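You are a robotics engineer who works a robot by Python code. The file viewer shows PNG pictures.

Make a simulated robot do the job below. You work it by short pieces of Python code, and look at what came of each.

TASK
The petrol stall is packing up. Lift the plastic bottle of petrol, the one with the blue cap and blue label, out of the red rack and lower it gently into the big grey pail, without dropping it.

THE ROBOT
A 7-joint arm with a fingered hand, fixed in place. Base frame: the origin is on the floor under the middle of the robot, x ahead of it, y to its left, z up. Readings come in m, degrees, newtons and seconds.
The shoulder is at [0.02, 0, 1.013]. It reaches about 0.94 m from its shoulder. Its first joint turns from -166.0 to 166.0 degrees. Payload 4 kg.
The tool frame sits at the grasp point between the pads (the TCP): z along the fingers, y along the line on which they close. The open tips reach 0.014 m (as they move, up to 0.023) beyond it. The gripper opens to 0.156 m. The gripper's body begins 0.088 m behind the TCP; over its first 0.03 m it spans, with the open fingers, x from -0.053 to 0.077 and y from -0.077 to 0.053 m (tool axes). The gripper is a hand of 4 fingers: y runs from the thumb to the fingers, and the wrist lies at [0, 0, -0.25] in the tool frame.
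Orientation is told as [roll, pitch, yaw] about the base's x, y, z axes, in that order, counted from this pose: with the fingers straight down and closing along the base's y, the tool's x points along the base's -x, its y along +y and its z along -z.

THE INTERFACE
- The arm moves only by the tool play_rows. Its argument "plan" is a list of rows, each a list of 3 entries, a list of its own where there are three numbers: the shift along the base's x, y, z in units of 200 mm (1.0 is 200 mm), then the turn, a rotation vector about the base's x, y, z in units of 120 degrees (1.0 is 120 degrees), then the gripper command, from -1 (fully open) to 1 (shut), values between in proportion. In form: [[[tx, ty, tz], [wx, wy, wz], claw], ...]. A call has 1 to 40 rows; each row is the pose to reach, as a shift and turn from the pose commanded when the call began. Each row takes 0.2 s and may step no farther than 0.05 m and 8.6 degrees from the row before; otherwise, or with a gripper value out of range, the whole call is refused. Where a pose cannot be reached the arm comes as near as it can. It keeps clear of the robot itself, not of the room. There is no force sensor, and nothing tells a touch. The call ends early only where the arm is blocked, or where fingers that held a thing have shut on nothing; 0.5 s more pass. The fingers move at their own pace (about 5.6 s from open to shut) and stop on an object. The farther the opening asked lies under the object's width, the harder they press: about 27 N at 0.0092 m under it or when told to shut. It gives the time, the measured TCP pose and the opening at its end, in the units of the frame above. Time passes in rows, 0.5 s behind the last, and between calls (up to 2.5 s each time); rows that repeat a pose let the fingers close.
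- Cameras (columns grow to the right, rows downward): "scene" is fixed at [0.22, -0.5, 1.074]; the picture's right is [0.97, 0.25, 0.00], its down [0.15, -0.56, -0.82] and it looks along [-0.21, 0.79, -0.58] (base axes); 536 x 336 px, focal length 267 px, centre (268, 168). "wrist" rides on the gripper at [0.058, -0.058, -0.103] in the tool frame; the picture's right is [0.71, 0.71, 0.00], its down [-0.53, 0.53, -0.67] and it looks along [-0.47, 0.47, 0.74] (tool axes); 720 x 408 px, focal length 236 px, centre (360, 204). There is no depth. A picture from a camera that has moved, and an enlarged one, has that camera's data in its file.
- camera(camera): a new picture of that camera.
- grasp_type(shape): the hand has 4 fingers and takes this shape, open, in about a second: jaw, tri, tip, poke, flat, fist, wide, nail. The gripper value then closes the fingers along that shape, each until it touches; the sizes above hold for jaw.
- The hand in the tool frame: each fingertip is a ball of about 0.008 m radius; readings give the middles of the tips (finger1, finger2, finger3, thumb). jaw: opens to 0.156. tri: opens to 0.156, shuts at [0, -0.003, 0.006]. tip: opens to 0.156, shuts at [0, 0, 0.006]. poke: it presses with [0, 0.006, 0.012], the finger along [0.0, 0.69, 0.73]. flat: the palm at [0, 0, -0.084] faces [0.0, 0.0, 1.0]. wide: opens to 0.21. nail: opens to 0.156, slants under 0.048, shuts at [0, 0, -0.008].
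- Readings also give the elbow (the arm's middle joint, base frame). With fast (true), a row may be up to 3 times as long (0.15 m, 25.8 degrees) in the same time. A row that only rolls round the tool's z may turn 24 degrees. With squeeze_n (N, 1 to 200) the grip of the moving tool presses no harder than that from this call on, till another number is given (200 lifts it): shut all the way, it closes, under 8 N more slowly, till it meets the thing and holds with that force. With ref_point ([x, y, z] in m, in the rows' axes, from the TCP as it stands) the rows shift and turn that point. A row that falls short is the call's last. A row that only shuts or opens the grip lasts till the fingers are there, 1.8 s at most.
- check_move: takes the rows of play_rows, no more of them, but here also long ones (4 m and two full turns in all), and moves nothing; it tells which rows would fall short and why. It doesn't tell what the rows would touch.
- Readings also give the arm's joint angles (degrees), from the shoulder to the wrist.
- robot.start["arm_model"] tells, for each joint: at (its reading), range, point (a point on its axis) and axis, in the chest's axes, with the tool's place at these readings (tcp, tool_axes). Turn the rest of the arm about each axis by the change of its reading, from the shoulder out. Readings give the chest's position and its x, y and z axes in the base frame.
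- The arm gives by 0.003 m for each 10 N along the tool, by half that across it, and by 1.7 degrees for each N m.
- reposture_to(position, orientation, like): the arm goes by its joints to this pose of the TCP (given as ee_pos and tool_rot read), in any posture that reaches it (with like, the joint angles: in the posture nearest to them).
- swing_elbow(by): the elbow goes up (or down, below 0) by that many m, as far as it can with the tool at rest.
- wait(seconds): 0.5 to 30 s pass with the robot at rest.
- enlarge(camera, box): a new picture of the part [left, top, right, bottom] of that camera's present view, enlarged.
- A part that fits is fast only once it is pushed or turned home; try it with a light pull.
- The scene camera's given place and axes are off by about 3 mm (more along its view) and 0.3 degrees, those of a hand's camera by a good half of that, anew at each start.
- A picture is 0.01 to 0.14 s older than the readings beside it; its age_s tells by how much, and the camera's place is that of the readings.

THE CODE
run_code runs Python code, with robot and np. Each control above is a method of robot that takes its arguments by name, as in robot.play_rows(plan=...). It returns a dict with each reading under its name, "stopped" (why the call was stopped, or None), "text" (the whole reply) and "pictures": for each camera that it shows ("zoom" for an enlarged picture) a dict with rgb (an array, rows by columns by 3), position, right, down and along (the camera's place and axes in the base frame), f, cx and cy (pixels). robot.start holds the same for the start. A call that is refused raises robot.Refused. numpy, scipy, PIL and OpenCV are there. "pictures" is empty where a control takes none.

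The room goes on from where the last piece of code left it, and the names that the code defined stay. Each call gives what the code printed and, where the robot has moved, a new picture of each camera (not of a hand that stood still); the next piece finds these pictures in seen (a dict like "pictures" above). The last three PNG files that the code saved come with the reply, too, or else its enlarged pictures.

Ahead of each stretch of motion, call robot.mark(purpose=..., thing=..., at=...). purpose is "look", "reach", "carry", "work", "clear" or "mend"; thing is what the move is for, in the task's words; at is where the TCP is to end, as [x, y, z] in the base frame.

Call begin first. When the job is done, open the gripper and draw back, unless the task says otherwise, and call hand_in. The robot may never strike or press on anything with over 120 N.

Request:
begin()

```text
The code runs in /workdir/runs/start0.
clock: 0.0
ee_pos: [0.0195, 0.3941, 0.8372]
tool_rot: [0.0, 0.0, -0.1]
width: 0.1558
shape: jaw
fingertips: [[0.086, -0.0006, 0.0063], [0.0004, 0.0861, 0.006], [-0.0867, -0.0003, 0.0056], [-0.0004, -0.0861, 0.0059]]
joint angles: [-89.5, 13.6, 0.6, 122.1, -0.2, 44.4, 0.3]
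elbow: [0.021, 0.1126, 1.322]
chest position: [-0.001, -0.0016, 1.0131]
chest axes: [[1.0, 0.0, 0.0], [0.0, 1.0, 0.0], [0.0, 0.0, 1.0]]
at 0 s; pictures: scene, wrist
```

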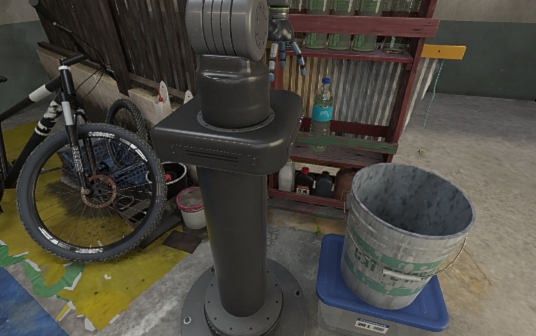

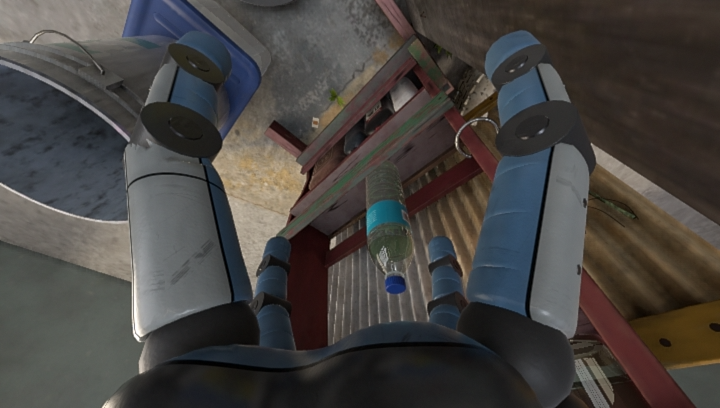

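```python
print(robot.start.keys())
for k,v in robot.start.items():
    if k!='pictures': print(k, v)
for k,p in robot.start['pictures'].items():
    print(k,{a:b for a,b in p.items() if a!='rgb'})
r1=robot.enlarge(camera='scene',box=[250,0,450,200])
r2=robot.enlarge(camera='scene',box=[300,140,500,336])
r3=robot.enlarge(camera='wrist',box=[260,100,500,340])
for r in (r1,r2,r3):
    print({a:b for a,b in r['pictures']['zoom'].items() if a!='rgb'}, r['pictures']['zoom']['rgb'].shape)
```

```text
dict_keys(['stopped', 'text', 'clock', 'ee_pos', 'tool_rot', 'width', 'shape', 'fingertips', 'joint angles', 'elbow', 'chest position', 'chest axes', 'pictures', 'arm_model'])
stopped None
text clock: 0.0
ee_pos: [0.0195, 0.3941, 0.8372]
tool_rot: [0.0, 0.0, -0.1]
width: 0.1558
shape: jaw
fingertips: [[0.086, -0.0006, 0.0063], [0.0004, 0.0861, 0.006], [-0.0867, -0.0003, 0.0056], [-0.0004, -0.0861, 0.0059]]
joint angles: [-89.5, 13.6, 0.6, 122.1, -0.2, 44.4, 0.3]
elbow: [0.021, 0.1126, 1.322]
chest position: [-0.001, -0.0016, 1.0131]
chest axes: [[1.0, 0.0, 0.0], [0.0, 1.0, 0.0], [0.0, 0.0, 1.0]]
clock 0.0
ee_pos [0.0195, 0.3941, 0.8372]
tool_rot [0.0, 0.0, -0.1]
width 0.1558
shape jaw
fingertips [[0.086, -0.0006, 0.0063], [0.0004, 0.0861, 0.006], [-0.0867, -0.0003, 0.0056], [-0.0004, -0.0861, 0.0059]]
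joint angles [-89.5, 13.6, 0.6, 122.1, -0.2, 44.4, 0.3]
elbow [0.021, 0.1126, 1.322]
chest position [-0.001, -0.0016, 1.0131]
chest axes [[1.0, 0.0, 0.0], [0.0, 1.0, 0.0], [0.0, 0.0, 1.0]]
arm_model {'at': [-89.53, 13.56, 0.6, 122.07, -0.2, 44.36, 0.25], 'range': [[-164.0, 164.0], [-84.0, 118.0], [-147.0, 147.0], [2.0, 147.0], [-164.0, 164.0], [-115.0, 55.0], [-172.0, 172.0]], 'point': [[0.02, 0.0, -0.1647], [0.02, 0.0, 0.0], [0.0202, 0.0229, 0.095], [0.0205, 0.1126, 0.3079], [0.0202, 0.2208, 0.2506], [0.0195, 0.394, 0.0735], [0.0195, 0.394, 0.0035]], 'axis': [[0.0, 0.0, -1.0], [-1.0, 0.0083, 0.0], [0.0019, 0.2345, 0.9721], [-1.0, -0.0019, 0.0024], [-0.003, 0.6992, -0.7149], [-1.0, -0.0044, 0.0], [0.0, 0.0, -1.0]], 'slides': [False, False, False, False, False, False, False], 'tcp': [0.0195, 0.394, -0.1769], 'tool_axes': [[-1.0, 0.0, 0.0], [0.0, 1.0, 0.0], [0.0, 0.0, -1.0]]}
scene {'position': array([ 0.22 , -0.5  ,  1.074]), 'right': array([0.9674, 0.2533, 0.    ]), 'down': array([ 0.1458, -0.5569, -0.8177]), 'along': array([-0.2071,  0.791 , -0.5757]), 'f': 266.9, 'cx': 268.0, 'cy': 168.0, 'age_s': 0.025}
wrist {'position': array([-0.0398,  0.3353,  0.9402]), 'right': array([-0.7052,  0.709 ,  0.0011]), 'down': array([0.5276, 0.5238, 0.6687]), 'along': array([ 0.4736,  0.4722, -0.7434]), 'f': 235.6, 'cx': 360.0, 'cy': 204.0, 'age_s': 0.044}
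{'position': array([ 0.22 , -0.5  ,  1.074]), 'right': array([0.9674, 0.2533, 0.    ]), 'down': array([ 0.1458, -0.5569, -0.8177]), 'along': array([-0.2071,  0.791 , -0.5757]), 'f': 448.3, 'cx': 130.2, 'cy': 282.2, 'age_s': 0.025} (336, 536, 3)
{'position': array([ 0.22 , -0.5  ,  1.074]), 'right': array([0.9674, 0.2533, 0.    ]), 'down': array([ 0.1458, -0.5569, -0.8177]), 'along': array([-0.2071,  0.791 , -0.5757]), 'f': 457.5, 'cx': 76.6, 'cy': 48.0, 'age_s': 0.025} (336, 536, 3)
{'position': array([-0.0398,  0.3353,  0.9402]), 'right': array([-0.7052,  0.709 ,  0.0011]), 'down': array([0.5276, 0.5238, 0.6687]), 'along': array([ 0.4736,  0.4722, -0.7434]), 'f': 400.6, 'cx': 326.0, 'cy': 176.8, 'age_s': 0.044} (408, 720, 3)
at 0 s; pictures: 002_zoom.png, 003_zoom.png, 004_zoom.png
```

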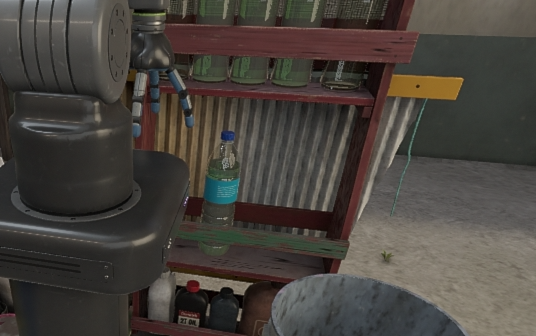

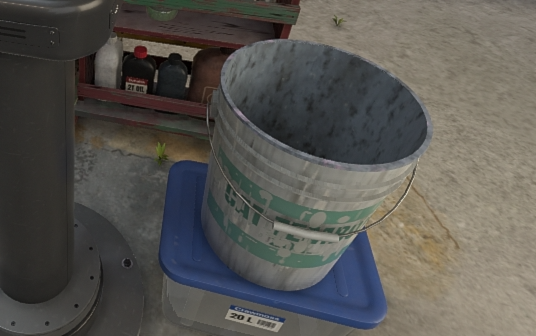

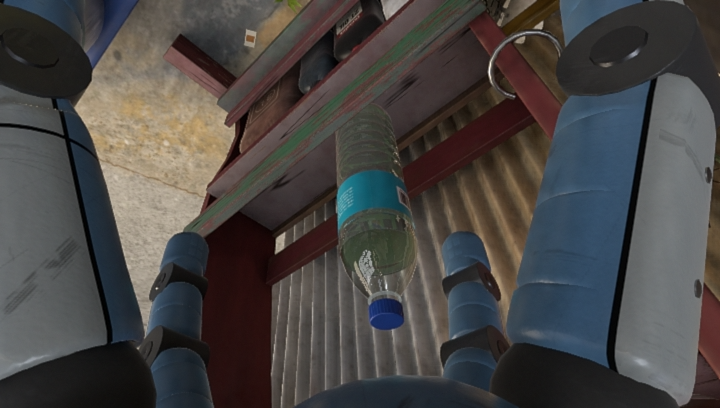

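```python
from PIL import Image, ImageDraw
import cv2
def ray(p,u,v):
    d=np.array(p['along'])+np.array(p['right'])*(u-p['cx'])/p['f']+np.array(p['down'])*(v-p['cy'])/p['f']
    return np.array(p['position']), d/np.linalg.norm(d)
def tri(*rays):
    A=np.zeros((3,3));b=np.zeros(3)
    for o,d in rays:
        M=np.eye(3)-np.outer(d,d);A+=M;b+=M@o
    x=np.linalg.solve(A,b)
    return x,[np.linalg.norm(np.cross(x-o,d)) for o,d in rays]
def proj(p,X):
    d=np.array(X)-p['position']
    z=d@p['along']
    return np.stack([p['cx']+p['f']*(d@p['right'])/z,p['cy']+p['f']*(d@p['down'])/z],-1)
def onz(p,u,v,z):
    o,d=ray(p,u,v);return o+d*(z-o[2])/d[2]
def zoom(cam,box):
    return robot.enlarge(camera=cam,box=box)['pictures']['zoom']
def show(p,name,s=2,grid=50,pts=None):
    im=Image.fromarray(p['rgb']).resize((p['rgb'].shape[1]*s,p['rgb'].shape[0]*s),Image.LANCZOS)
    d=ImageDraw.Draw(im)
    if grid:
        for x in range(0,p['rgb'].shape[1],grid):
            d.line([(x*s,0),(x*s,8)],fill='yellow');d.text((x*s+2,8),str(x),fill='yellow')
        for y in range(0,p['rgb'].shape[0],grid):
            d.line([(0,y*s),(8,y*s)],fill='yellow');d.text((10,y*s),str(y),fill='yellow')
    if pts is not None:
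        for q in proj(p,np.array(pts)):
            d.ellipse([q[0]*s-1.5,q[1]*s-1.5,q[0]*s+1.5,q[1]*s+1.5],fill='yellow')
    im.save(name)
S0=robot.start['pictures']['scene'];W0=robot.start['pictures']['wrist']
sa=zoom('scene',[270,65,420,165]); show(sa,'sa.png')
sb=zoom('scene',[280,0,450,100]); show(sb,'sb.png')
wa=zoom('wrist',[270,130,490,310]); show(wa,'wa.png')
```

```text
at 0 s; pictures: sa.png, sb.png, wa.png
```

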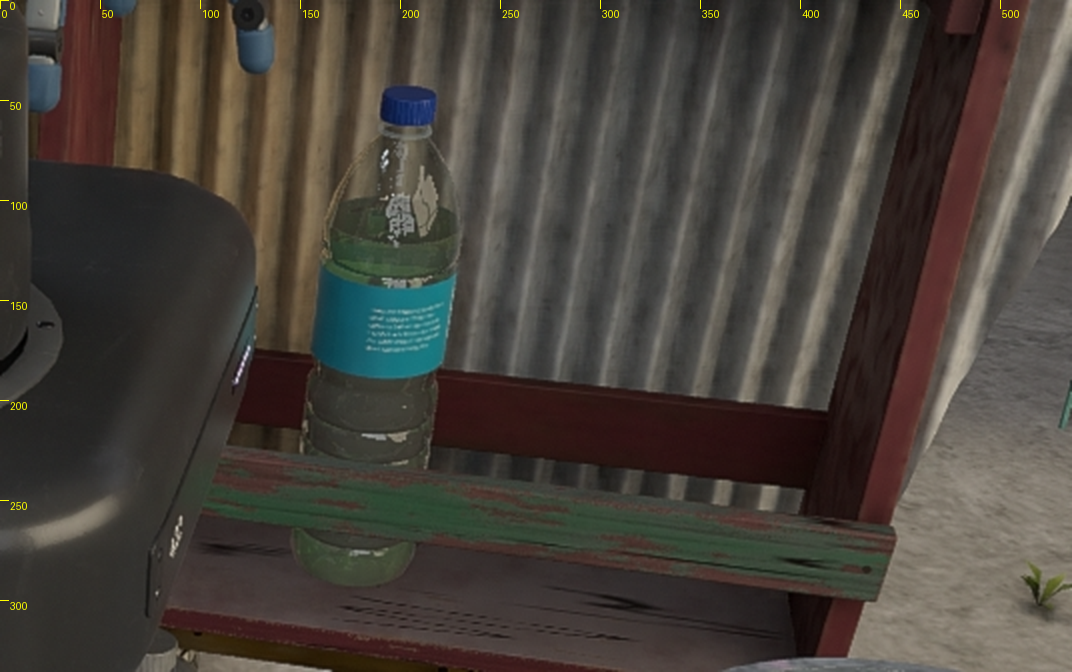

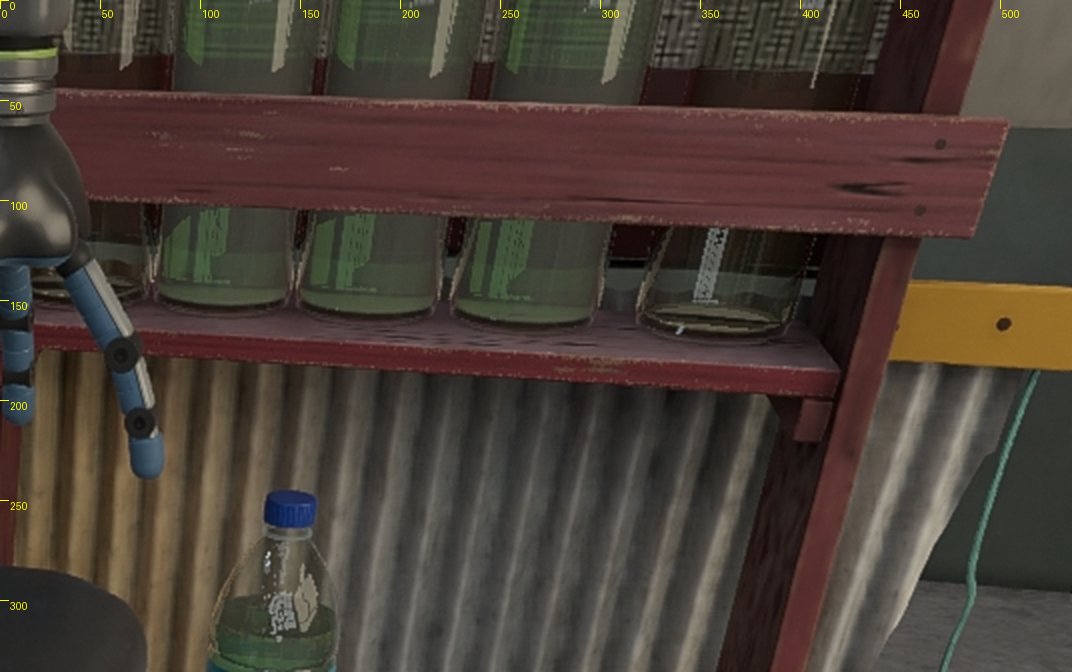

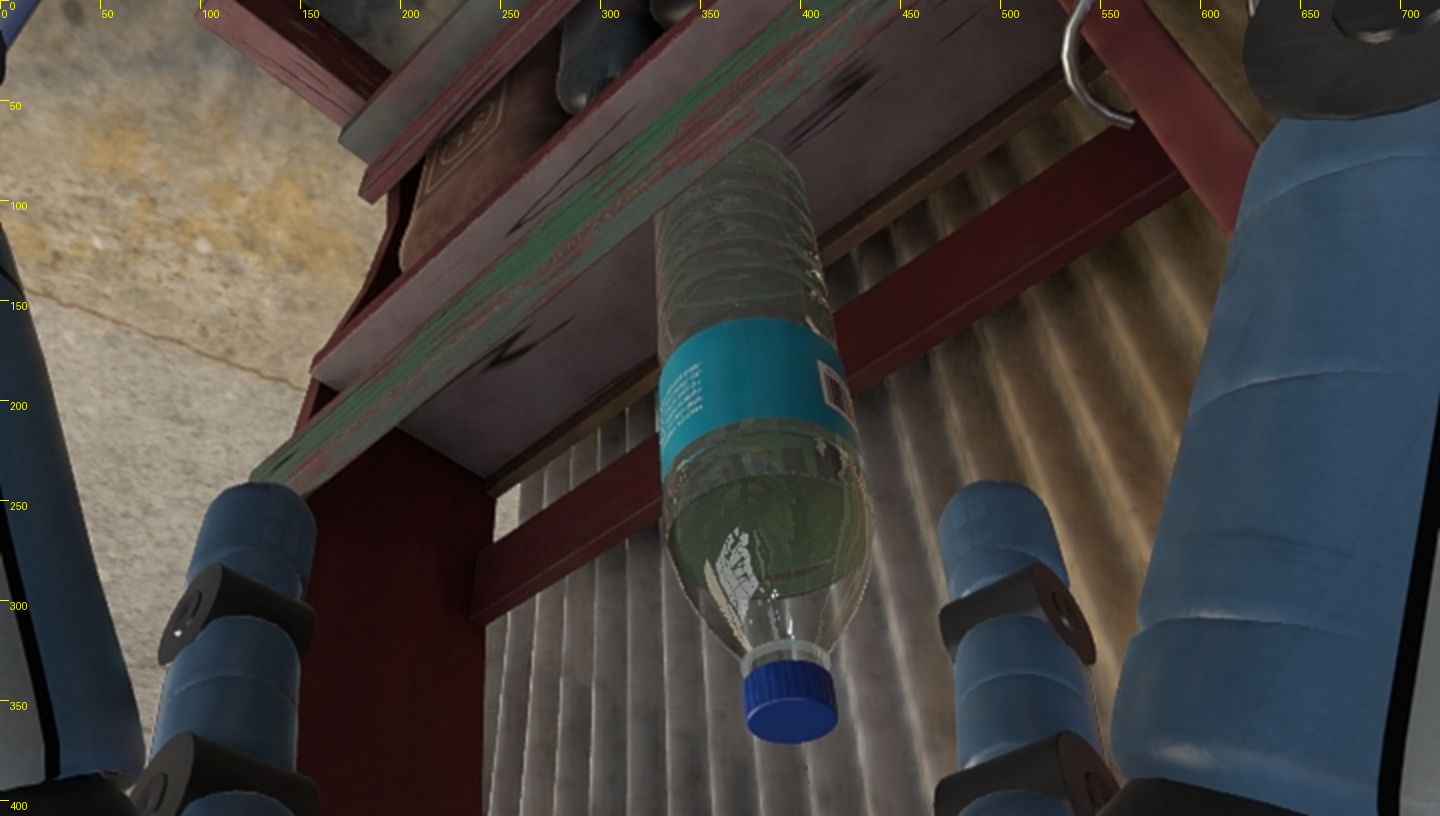

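```python
np.set_printoptions(precision=4,suppress=True)
cap,e=tri(ray(sa,409/2,93/2),ray(wa,792/2,720/2));print('cap top',cap,e)
print('rail right end bottom front',tri(ray(sa,877/2,601/2),ray(wa,250/2,474/2)))
print('back rail top right',tri(ray(sa,829/2,412/2),ray(wa,472/2,622/2)))
print('back rail bot right',tri(ray(sa,806/2,488/2),ray(wa,477/2,553/2)))
print('knot',tri(ray(sa,630/2,604/2),ray(wa,508/2,355/2)))
print('rail knot',tri(ray(sa,800/2,562/2),ray(wa,281/2,459/2)))
sc=zoom('scene',[310,150,490,336]); show(sc,'sc.png')
wb=zoom('wrist',[0,0,300,240]); show(wb,'wb.png')
wc=zoom('wrist',[380,0,720,408]); show(wc,'wc.png')
```

```text
cap top [0.1717 0.6284 0.7459] [np.float64(0.002635333294711581), np.float64(0.0026353332947114208)]
rail right end bottom front (array([0.4937, 0.529 , 0.4933]), [np.float64(0.0037684632699838006), np.float64(0.003768463269983817)])
back rail top right (array([0.4709, 0.6964, 0.5365]), [np.float64(0.0025184866947507416), np.float64(0.0025184866947504277)])
back rail bot right (array([0.47  , 0.6928, 0.4814]), [np.float64(0.003651227154658688), np.float64(0.003651227154658586)])
knot (array([0.3651, 0.624 , 0.4109]), [np.float64(0.002468116176631928), np.float64(0.0024681161766319606)])
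rail knot (array([0.4436, 0.5257, 0.5148]), [np.float64(0.0032780437801270775), np.float64(0.0032780437801272592)])
at 0 s; pictures: sc.png, wb.png, wc.png
```

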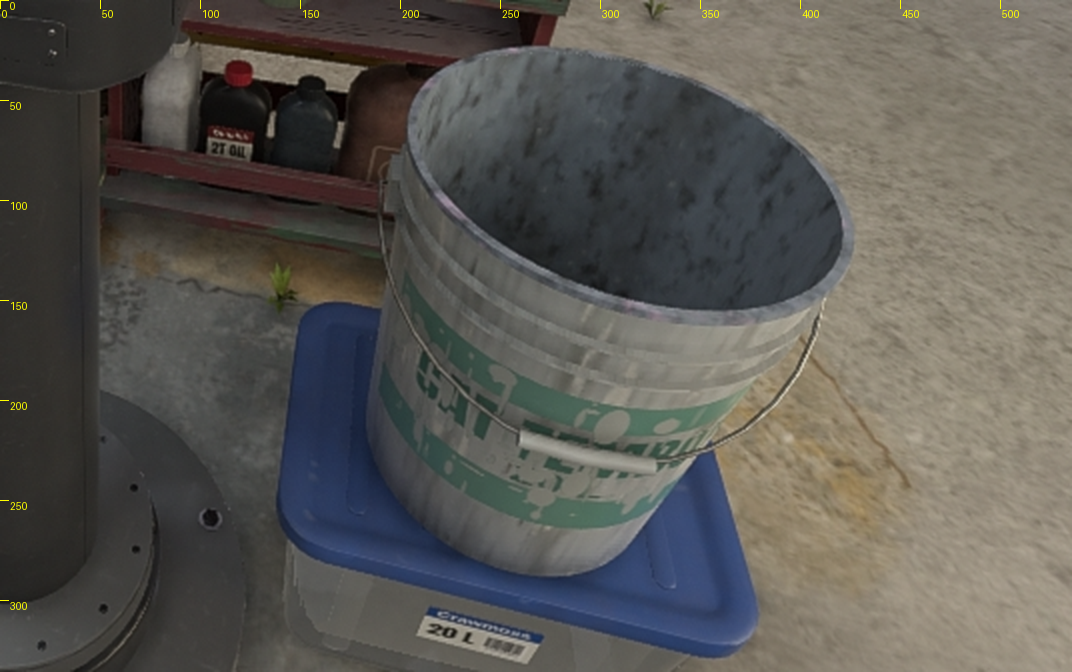

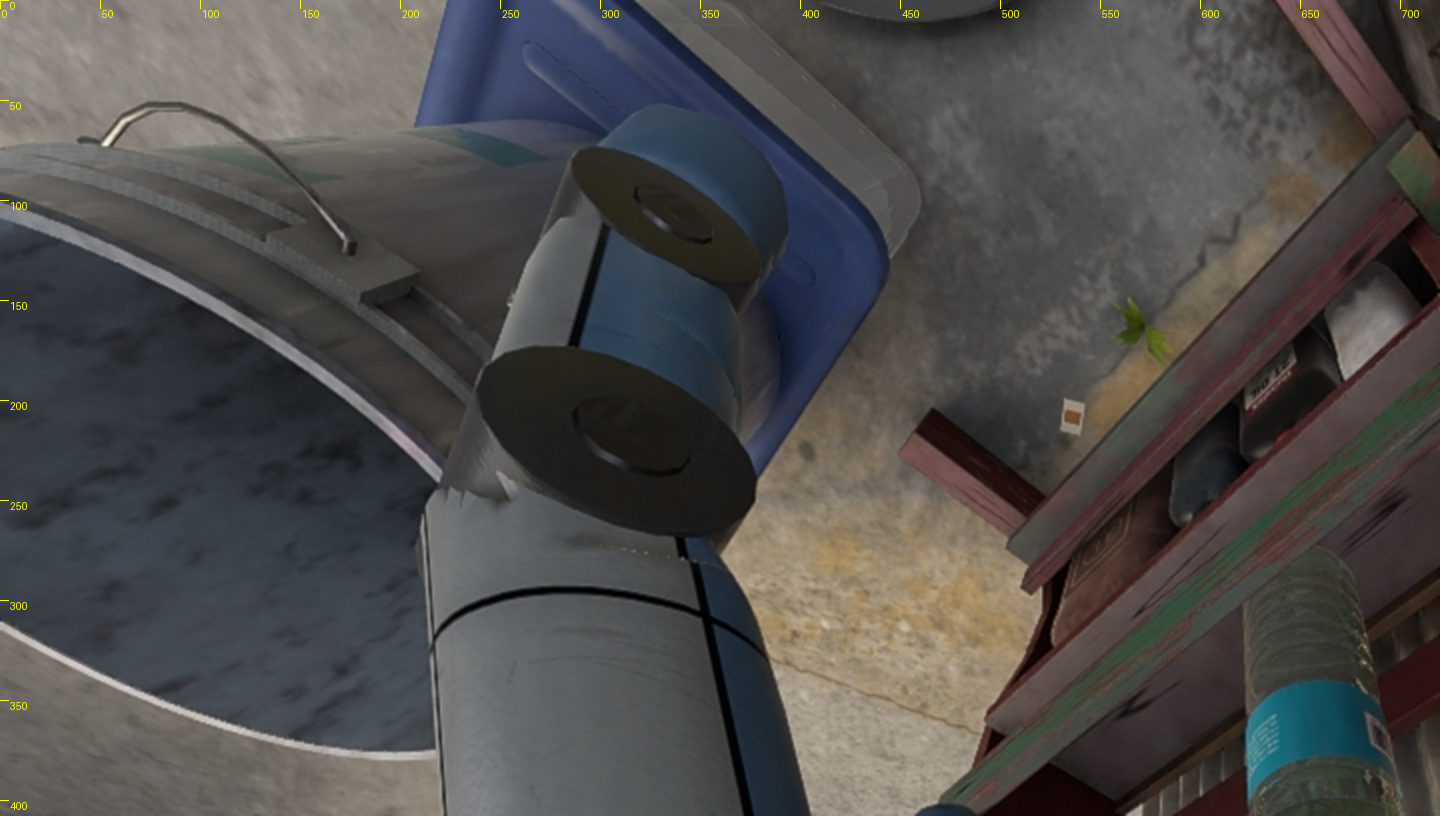

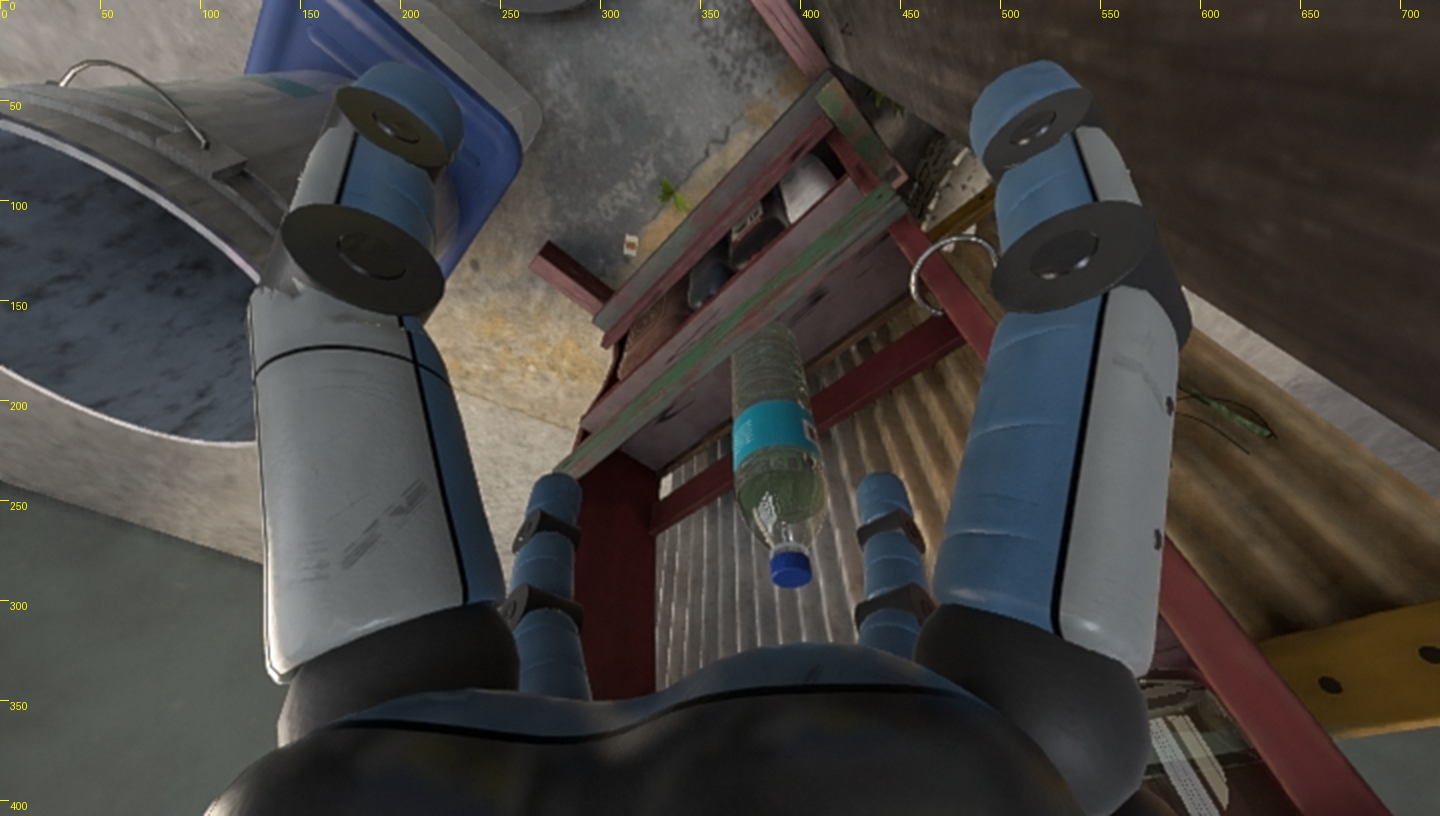

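```python
from scipy.optimize import least_squares
rim_s=[(405,135),(412,98),(445,66),(490,50),(540,46),(600,52),(680,75),(760,117),(820,170),(848,215),(853,245),(840,283),(800,310),(740,324),(680,323),(600,307),(530,277),(470,235),(430,192)]
rim_w=[(0,203),(100,243),(200,293),(300,354),(400,428),(440,465),(0,633),(100,681),(200,719),(300,748),(400,759)]
def res(x):
    r=[]
    for p,pts in((sc,rim_s),(wb,rim_w)):
        for u,v in pts:
            X=onz(p,u/2,v/2,x[2]); r.append(np.hypot(X[0]-x[0],X[1]-x[1])-x[3])
    return r
s=least_squares(res,[0.45,0,0.6,0.15]);print('rim',s.x,np.round(s.fun,3))
rim=s.x
print('handle pivot',tri(ray(sc,386/2,170/2),ray(wb,350/2,247/2)))
print('pink rim',tri(ray(sc,450/2,206/2),ray(wb,402/2,437/2)))
print('plant',tri(ray(sc,281/2,298/2),ray(wb,1140/2,325/2)))
print('lid ridge end',tri(ray(sc,356/2,513/2),ray(wb,525/2,44/2)))
# pail base
base=[(367,425),(380,475),(420,523),(470,558),(520,573),(560,575),(600,563),(630,540)]
for z in (0.2,0.22,0.24,0.26,0.28,0.30):
    P=np.array([onz(sc,u/2,v/2,z) for u,v in base[1:-1]])
    f=least_squares(lambda x:np.hypot(P[:,0]-x[0],P[:,1]-x[1])-x[2],[0.45,0,0.13]);print(z,f.x,np.hypot(P[:,0]-rim[0],P[:,1]-rim[1]))
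# lines by planes
def plane(p,a,b):
    o,d1=ray(p,a[0]/2,a[1]/2);_,d2=ray(p,b[0]/2,b[1]/2);n=np.cross(d1,d2);return o,n/np.linalg.norm(n)
def onplane(p,a,pl):
    o,d=ray(p,a[0]/2,a[1]/2);return o+d*((pl[0]-o)@pl[1])/(d@pl[1])
pl=plane(sa,(225,446),(893,526))
print('rail top back',[onplane(wa,a,pl) for a in [(310,494),(656,213),(915,0)]])
pl=plane(sa,(203,514),(877,601))
print('rail bottom front',[onplane(wa,a,pl) for a in [(250,474),(540,215),(785,0)]])
pl=plane(sa,(168,612),(690,668))
print('shelf front top',[onplane(wa,a,pl) for a in [(311,372),(722,0)]])
```

```text
rim [0.4482 0.1172 0.6083 0.1503] [ 0.001  0.001  0.001  0.001  0.    -0.001 -0.004 -0.006 -0.007 -0.004
 -0.003 -0.001 -0.001  0.001  0.002  0.004  0.004  0.001 -0.    -0.006
 -0.006 -0.004 -0.002  0.003  0.004  0.002  0.002  0.002  0.007  0.009]
handle pivot (array([0.2909, 0.1296, 0.5527]), [np.float64(0.0013468504823108572), np.float64(0.0013468504823108004)])
pink rim (array([0.367 , 0.1518, 0.5303]), [np.float64(0.02430525631430896), np.float64(0.024305256314308986)])
plant (array([0.2299, 0.4744, 0.0035]), [np.float64(0.0019384877849628224), np.float64(0.0019384877849628335)])
lid ridge end (array([0.3201, 0.0237, 0.2384]), [np.float64(0.0007070581346952539), np.float64(0.0007070581346953376)])
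0.2 [ -774.7173 -3839.4667  3916.9828] [0.106  0.092  0.09   0.0927 0.1001 0.1114]
0.22 [ -401.6757 -1991.5542  2031.7797] [0.1125 0.1038 0.1029 0.1034 0.1073 0.1134]
0.24 [0.4484 0.1271 0.1247] [0.1203 0.1158 0.1158 0.1147 0.1157 0.1171]
0.26 [0.4429 0.112  0.1217] [0.1292 0.1281 0.1288 0.1264 0.1251 0.1226]
0.28 [0.4374 0.097  0.1187] [0.1388 0.1405 0.1418 0.1384 0.1352 0.1294]
0.3 [0.432  0.0819 0.1157] [0.1491 0.153  0.1547 0.1506 0.146  0.1375]
rail top back [array([0.4449, 0.55  , 0.5307]), array([0.1574, 0.5496, 0.5314]), array([0.0113, 0.5481, 0.5324])]
rail bottom front [array([0.5074, 0.5344, 0.4866]), array([0.2204, 0.5299, 0.4899]), array([0.057 , 0.5291, 0.4908])]
shelf front top [array([0.465 , 0.5358, 0.4217]), array([0.0991, 0.543 , 0.4038])]
at 0 s; pictures: none, as the robot has not moved
```

```python
def ony(p,u,v,y):
    o,d=ray(p,u,v);return o+d*(y-o[1])/d[1]
for y in (0.535,0.545,0.555):
    print(y,'upper shelf front bottom',ony(sb,40/2,348/2,y),ony(sb,400/2,368/2,y),ony(sb,836/2,397/2,y))
    print(y,'upper shelf front top',ony(sb,40/2,324/2,y),ony(sb,838/2,369/2,y))
    print(y,'shelf front top',ony(sa,168/2,612/2,y),ony(sa,690/2,668/2,y))
print('upper rail',ony(sb,90/2,198/2,0.529),ony(sb,973/2,237/2,0.529),ony(sb,1008/2,122/2,0.529))
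print('green rail',ony(sa,877/2,601/2,0.529),ony(sa,896/2,537/2,0.529))
def res(x):
    return [np.hypot(*(onz(sc,u/2,v/2,0.61)[:2]-x[:2]))-x[2] for u,v in rim_s]
s=least_squares(res,[0.45,0.1,0.15]);print(s.x,s.fun)
sd=zoom('scene',[250,0,340,90]); show(sd,'sd.png')
se=zoom('scene',[295,70,355,126]); show(se,'se.png')
wd=zoom('wrist',[350,230,440,300]); show(wd,'wd.png')
```

```text
0.535 upper shelf front bottom [0.0194 0.535  0.8459] [0.2261 0.535  0.8467] [0.4541 0.535  0.845 ]
0.535 upper shelf front top [0.0189 0.535  0.8591] [0.4511 0.535  0.8591]
0.535 shelf front top [0.0555 0.535  0.4073] [0.3974 0.535  0.4198]
0.545 upper shelf front bottom [0.0175 0.545  0.8437] [0.2261 0.545  0.8445] [0.4564 0.545  0.8428]
0.545 upper shelf front top [0.017 0.545 0.857] [0.4533 0.545  0.857 ]
0.545 shelf front top [0.0539 0.545  0.4009] [0.3991 0.545  0.4135]
0.555 upper shelf front bottom [0.0156 0.555  0.8415] [0.2262 0.555  0.8423] [0.4587 0.555  0.8406]
0.555 upper shelf front top [0.015 0.555 0.855] [0.4555 0.555  0.855 ]
0.555 shelf front top [0.0523 0.555  0.3945] [0.4009 0.555  0.4072]
upper rail [0.0457 0.529  0.9271] [0.4934 0.529  0.9256] [0.4923 0.529  0.9762]
green rail [0.4919 0.529  0.4897] [0.491  0.529  0.5345]
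[0.4442 0.113  0.1491] [-0.002  -0.001   0.0004  0.0019  0.0021  0.0017  0.0001 -0.002  -0.0024
 -0.0009 -0.0003  0.0007  0.0003  0.0009  0.0014  0.0025  0.0013 -0.0015
 -0.003 ]
at 0 s; pictures: sd.png, se.png, wd.png
```

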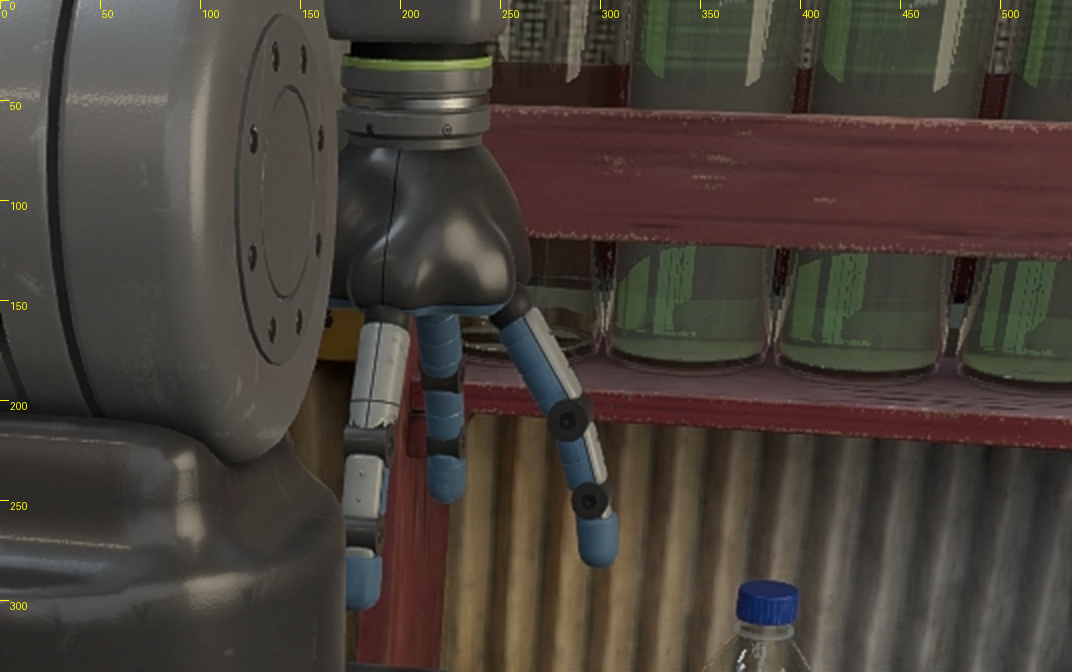

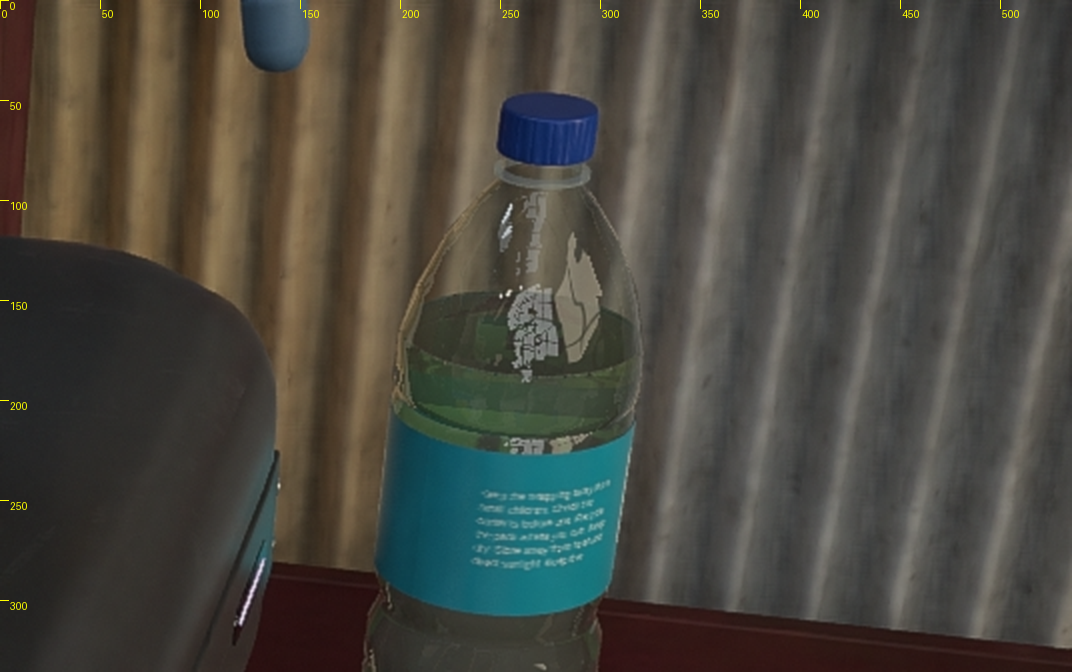

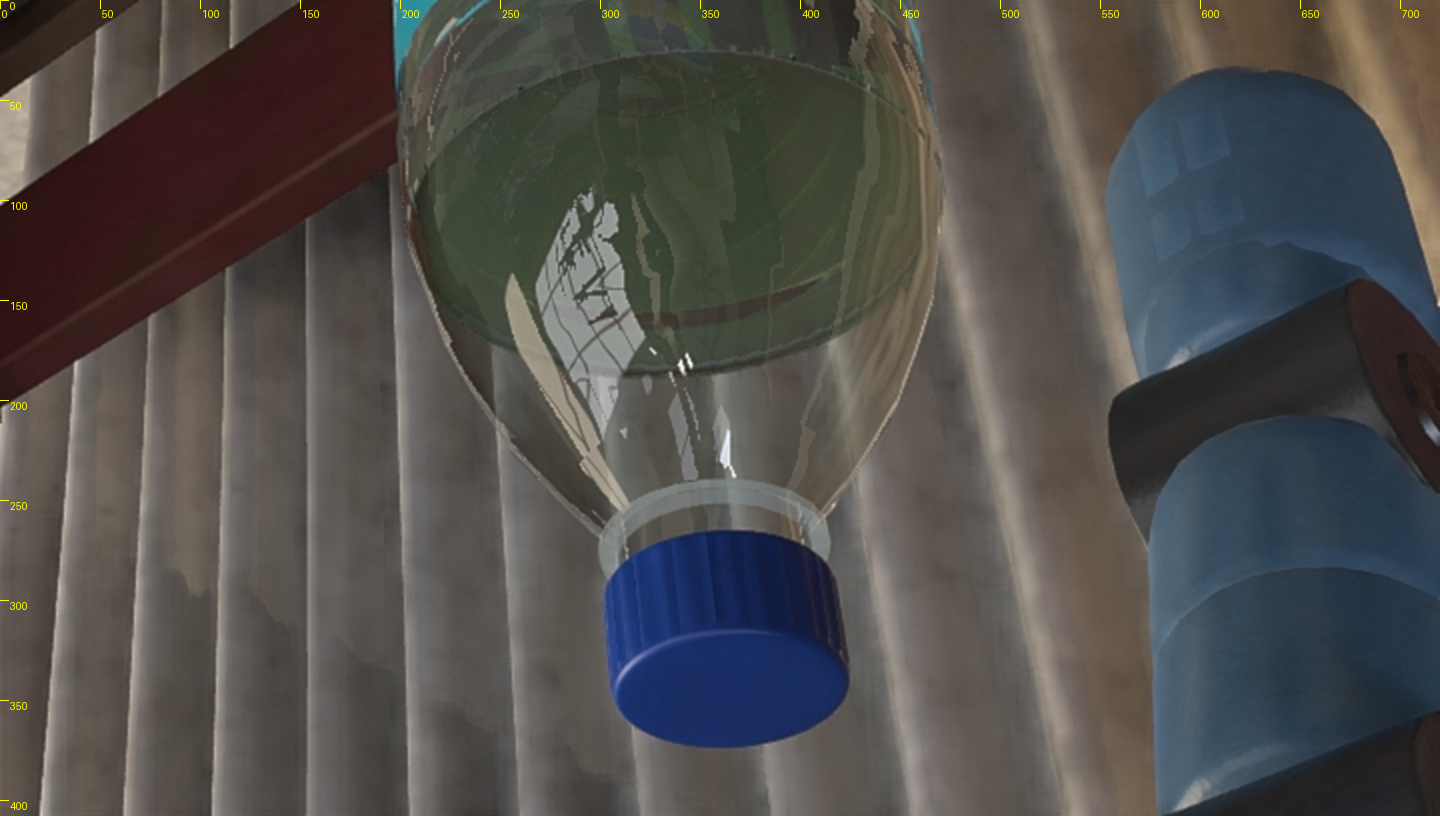

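```python
cap,e=tri(ray(se,549/2,106/2),ray(wd,731/2,688/2));print('cap top',cap,e)
def prof(p,L,R,c):
    out=[]
    for u,v in (L,R):
        o,d=ray(p,u/2,v/2)
        t=((c[:2]-o[:2])@d[:2])/(d[:2]@d[:2]);X=o+t*d;out.append(X)
    return np.round((out[0]+out[1])/2,4), round(np.linalg.norm((out[0]-out[1])[:2])/2,4)
for n,L,R in [('cap top',(500,106),(598,108)),('cap bot',(497,148),(595,152)),('neck',(507,163),(582,166)),('ring',(495,170),(591,175)),('sh0',(497,184),(586,188)),('sh1',(458,228),(612,234)),('sh2',(422,285),(634,295)),('sh3',(400,340),(642,355)),('label top',(391,412),(635,424)),('label bot',(375,562),(612,578))]:
    print(n,*prof(se,L,R,cap))
print('base',*prof(sa,(292,540),(416,552),cap))
print('base front',[onz(sa,352/2,587/2,z) for z in (0.405,0.41,0.415)])
for n,L,R in [('cap top',(611,690),(850,680)),('cap bot',(604,600),(838,590)),('ring',(598,550),(830,540)),('sh',(500,430),(897,400)),('sh',(440,330),(930,300)),('sh',(405,210),(944,190))]:
    print(n,*prof(wd,L,R,cap))
tcp0=np.array(robot.start['ee_pos'])
for n,a in [('base',(510,303)),('mid',(568,421)),('dist',(589,501)),('tip',(598,548)),('palm r',(530,270)),('flange r',(486,135)),('flange l',(343,125)),('wrist r',(502,20)),('wrist l',(328,20))]:
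    print(n,ony(sd,a[0]/2,a[1]/2,0.394)-tcp0)
from scipy.spatial.transform import Rotation as Rot
R0=np.diag([-1.,1,-1])
def Rtool(rpy): return Rot.from_euler('xyz',rpy,degrees=True).as_matrix()@R0
tips=tcp0+np.array(robot.start['fingertips'])@Rtool(robot.start['tool_rot']).T
print(proj(sd,tips)*2)
we=zoom('wrist',[520,250,720,408]); show(we,'we.png')
```

```text
cap top [0.1717 0.6285 0.7459] [np.float64(0.002789909753615052), np.float64(0.0027899097536150967)]
cap top [0.1705 0.6283 0.743 ] 0.0164
cap bot [0.1713 0.6283 0.7284] 0.0166
neck [0.1714 0.6284 0.7234] 0.0127
ring [0.1712 0.6283 0.7207] 0.0163
sh0 [0.1713 0.6283 0.716 ] 0.0151
sh1 [0.1709 0.6279 0.7003] 0.0264
sh2 [0.171  0.6273 0.6795] 0.0367
sh3 [0.171  0.6269 0.6586] 0.0425
label top [0.1712 0.6269 0.6324] 0.0433
label bot [0.171  0.6268 0.5731] 0.0434
base [0.1712 0.6268 0.425 ] 0.0436
base front [array([0.1746, 0.6039, 0.405 ]), array([0.175 , 0.5956, 0.41  ]), array([0.1753, 0.5874, 0.415 ])]
cap top [0.1717 0.6276 0.749 ] 0.0164
cap bot [0.1716 0.6277 0.7353] 0.0165
ring [0.1716 0.6276 0.7274] 0.0166
sh [0.1708 0.6262 0.7068] 0.0296
sh [0.1702 0.6248 0.6899] 0.0374
sh [0.1693 0.6241 0.6689] 0.0425
base [ 0.0419 -0.0001  0.0833]
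mid [ 0.0693 -0.0001  0.0385]
dist [ 0.0806 -0.0001  0.0063]
tip [ 0.0861 -0.0001 -0.0132]
palm r [ 0.0496 -0.0001  0.0961]
flange r [ 0.029  -0.0001  0.1442]
flange l [-0.03   -0.0001  0.1462]
wrist r [ 0.0336 -0.0001  0.1834]
wrist l [-0.0362 -0.0001  0.1823]
[[222.6952 505.3035]
 [447.0367 470.007 ]
 [600.7013 530.5209]
 [360.9838 572.5287]]
at 0 s; pictures: we.png
```

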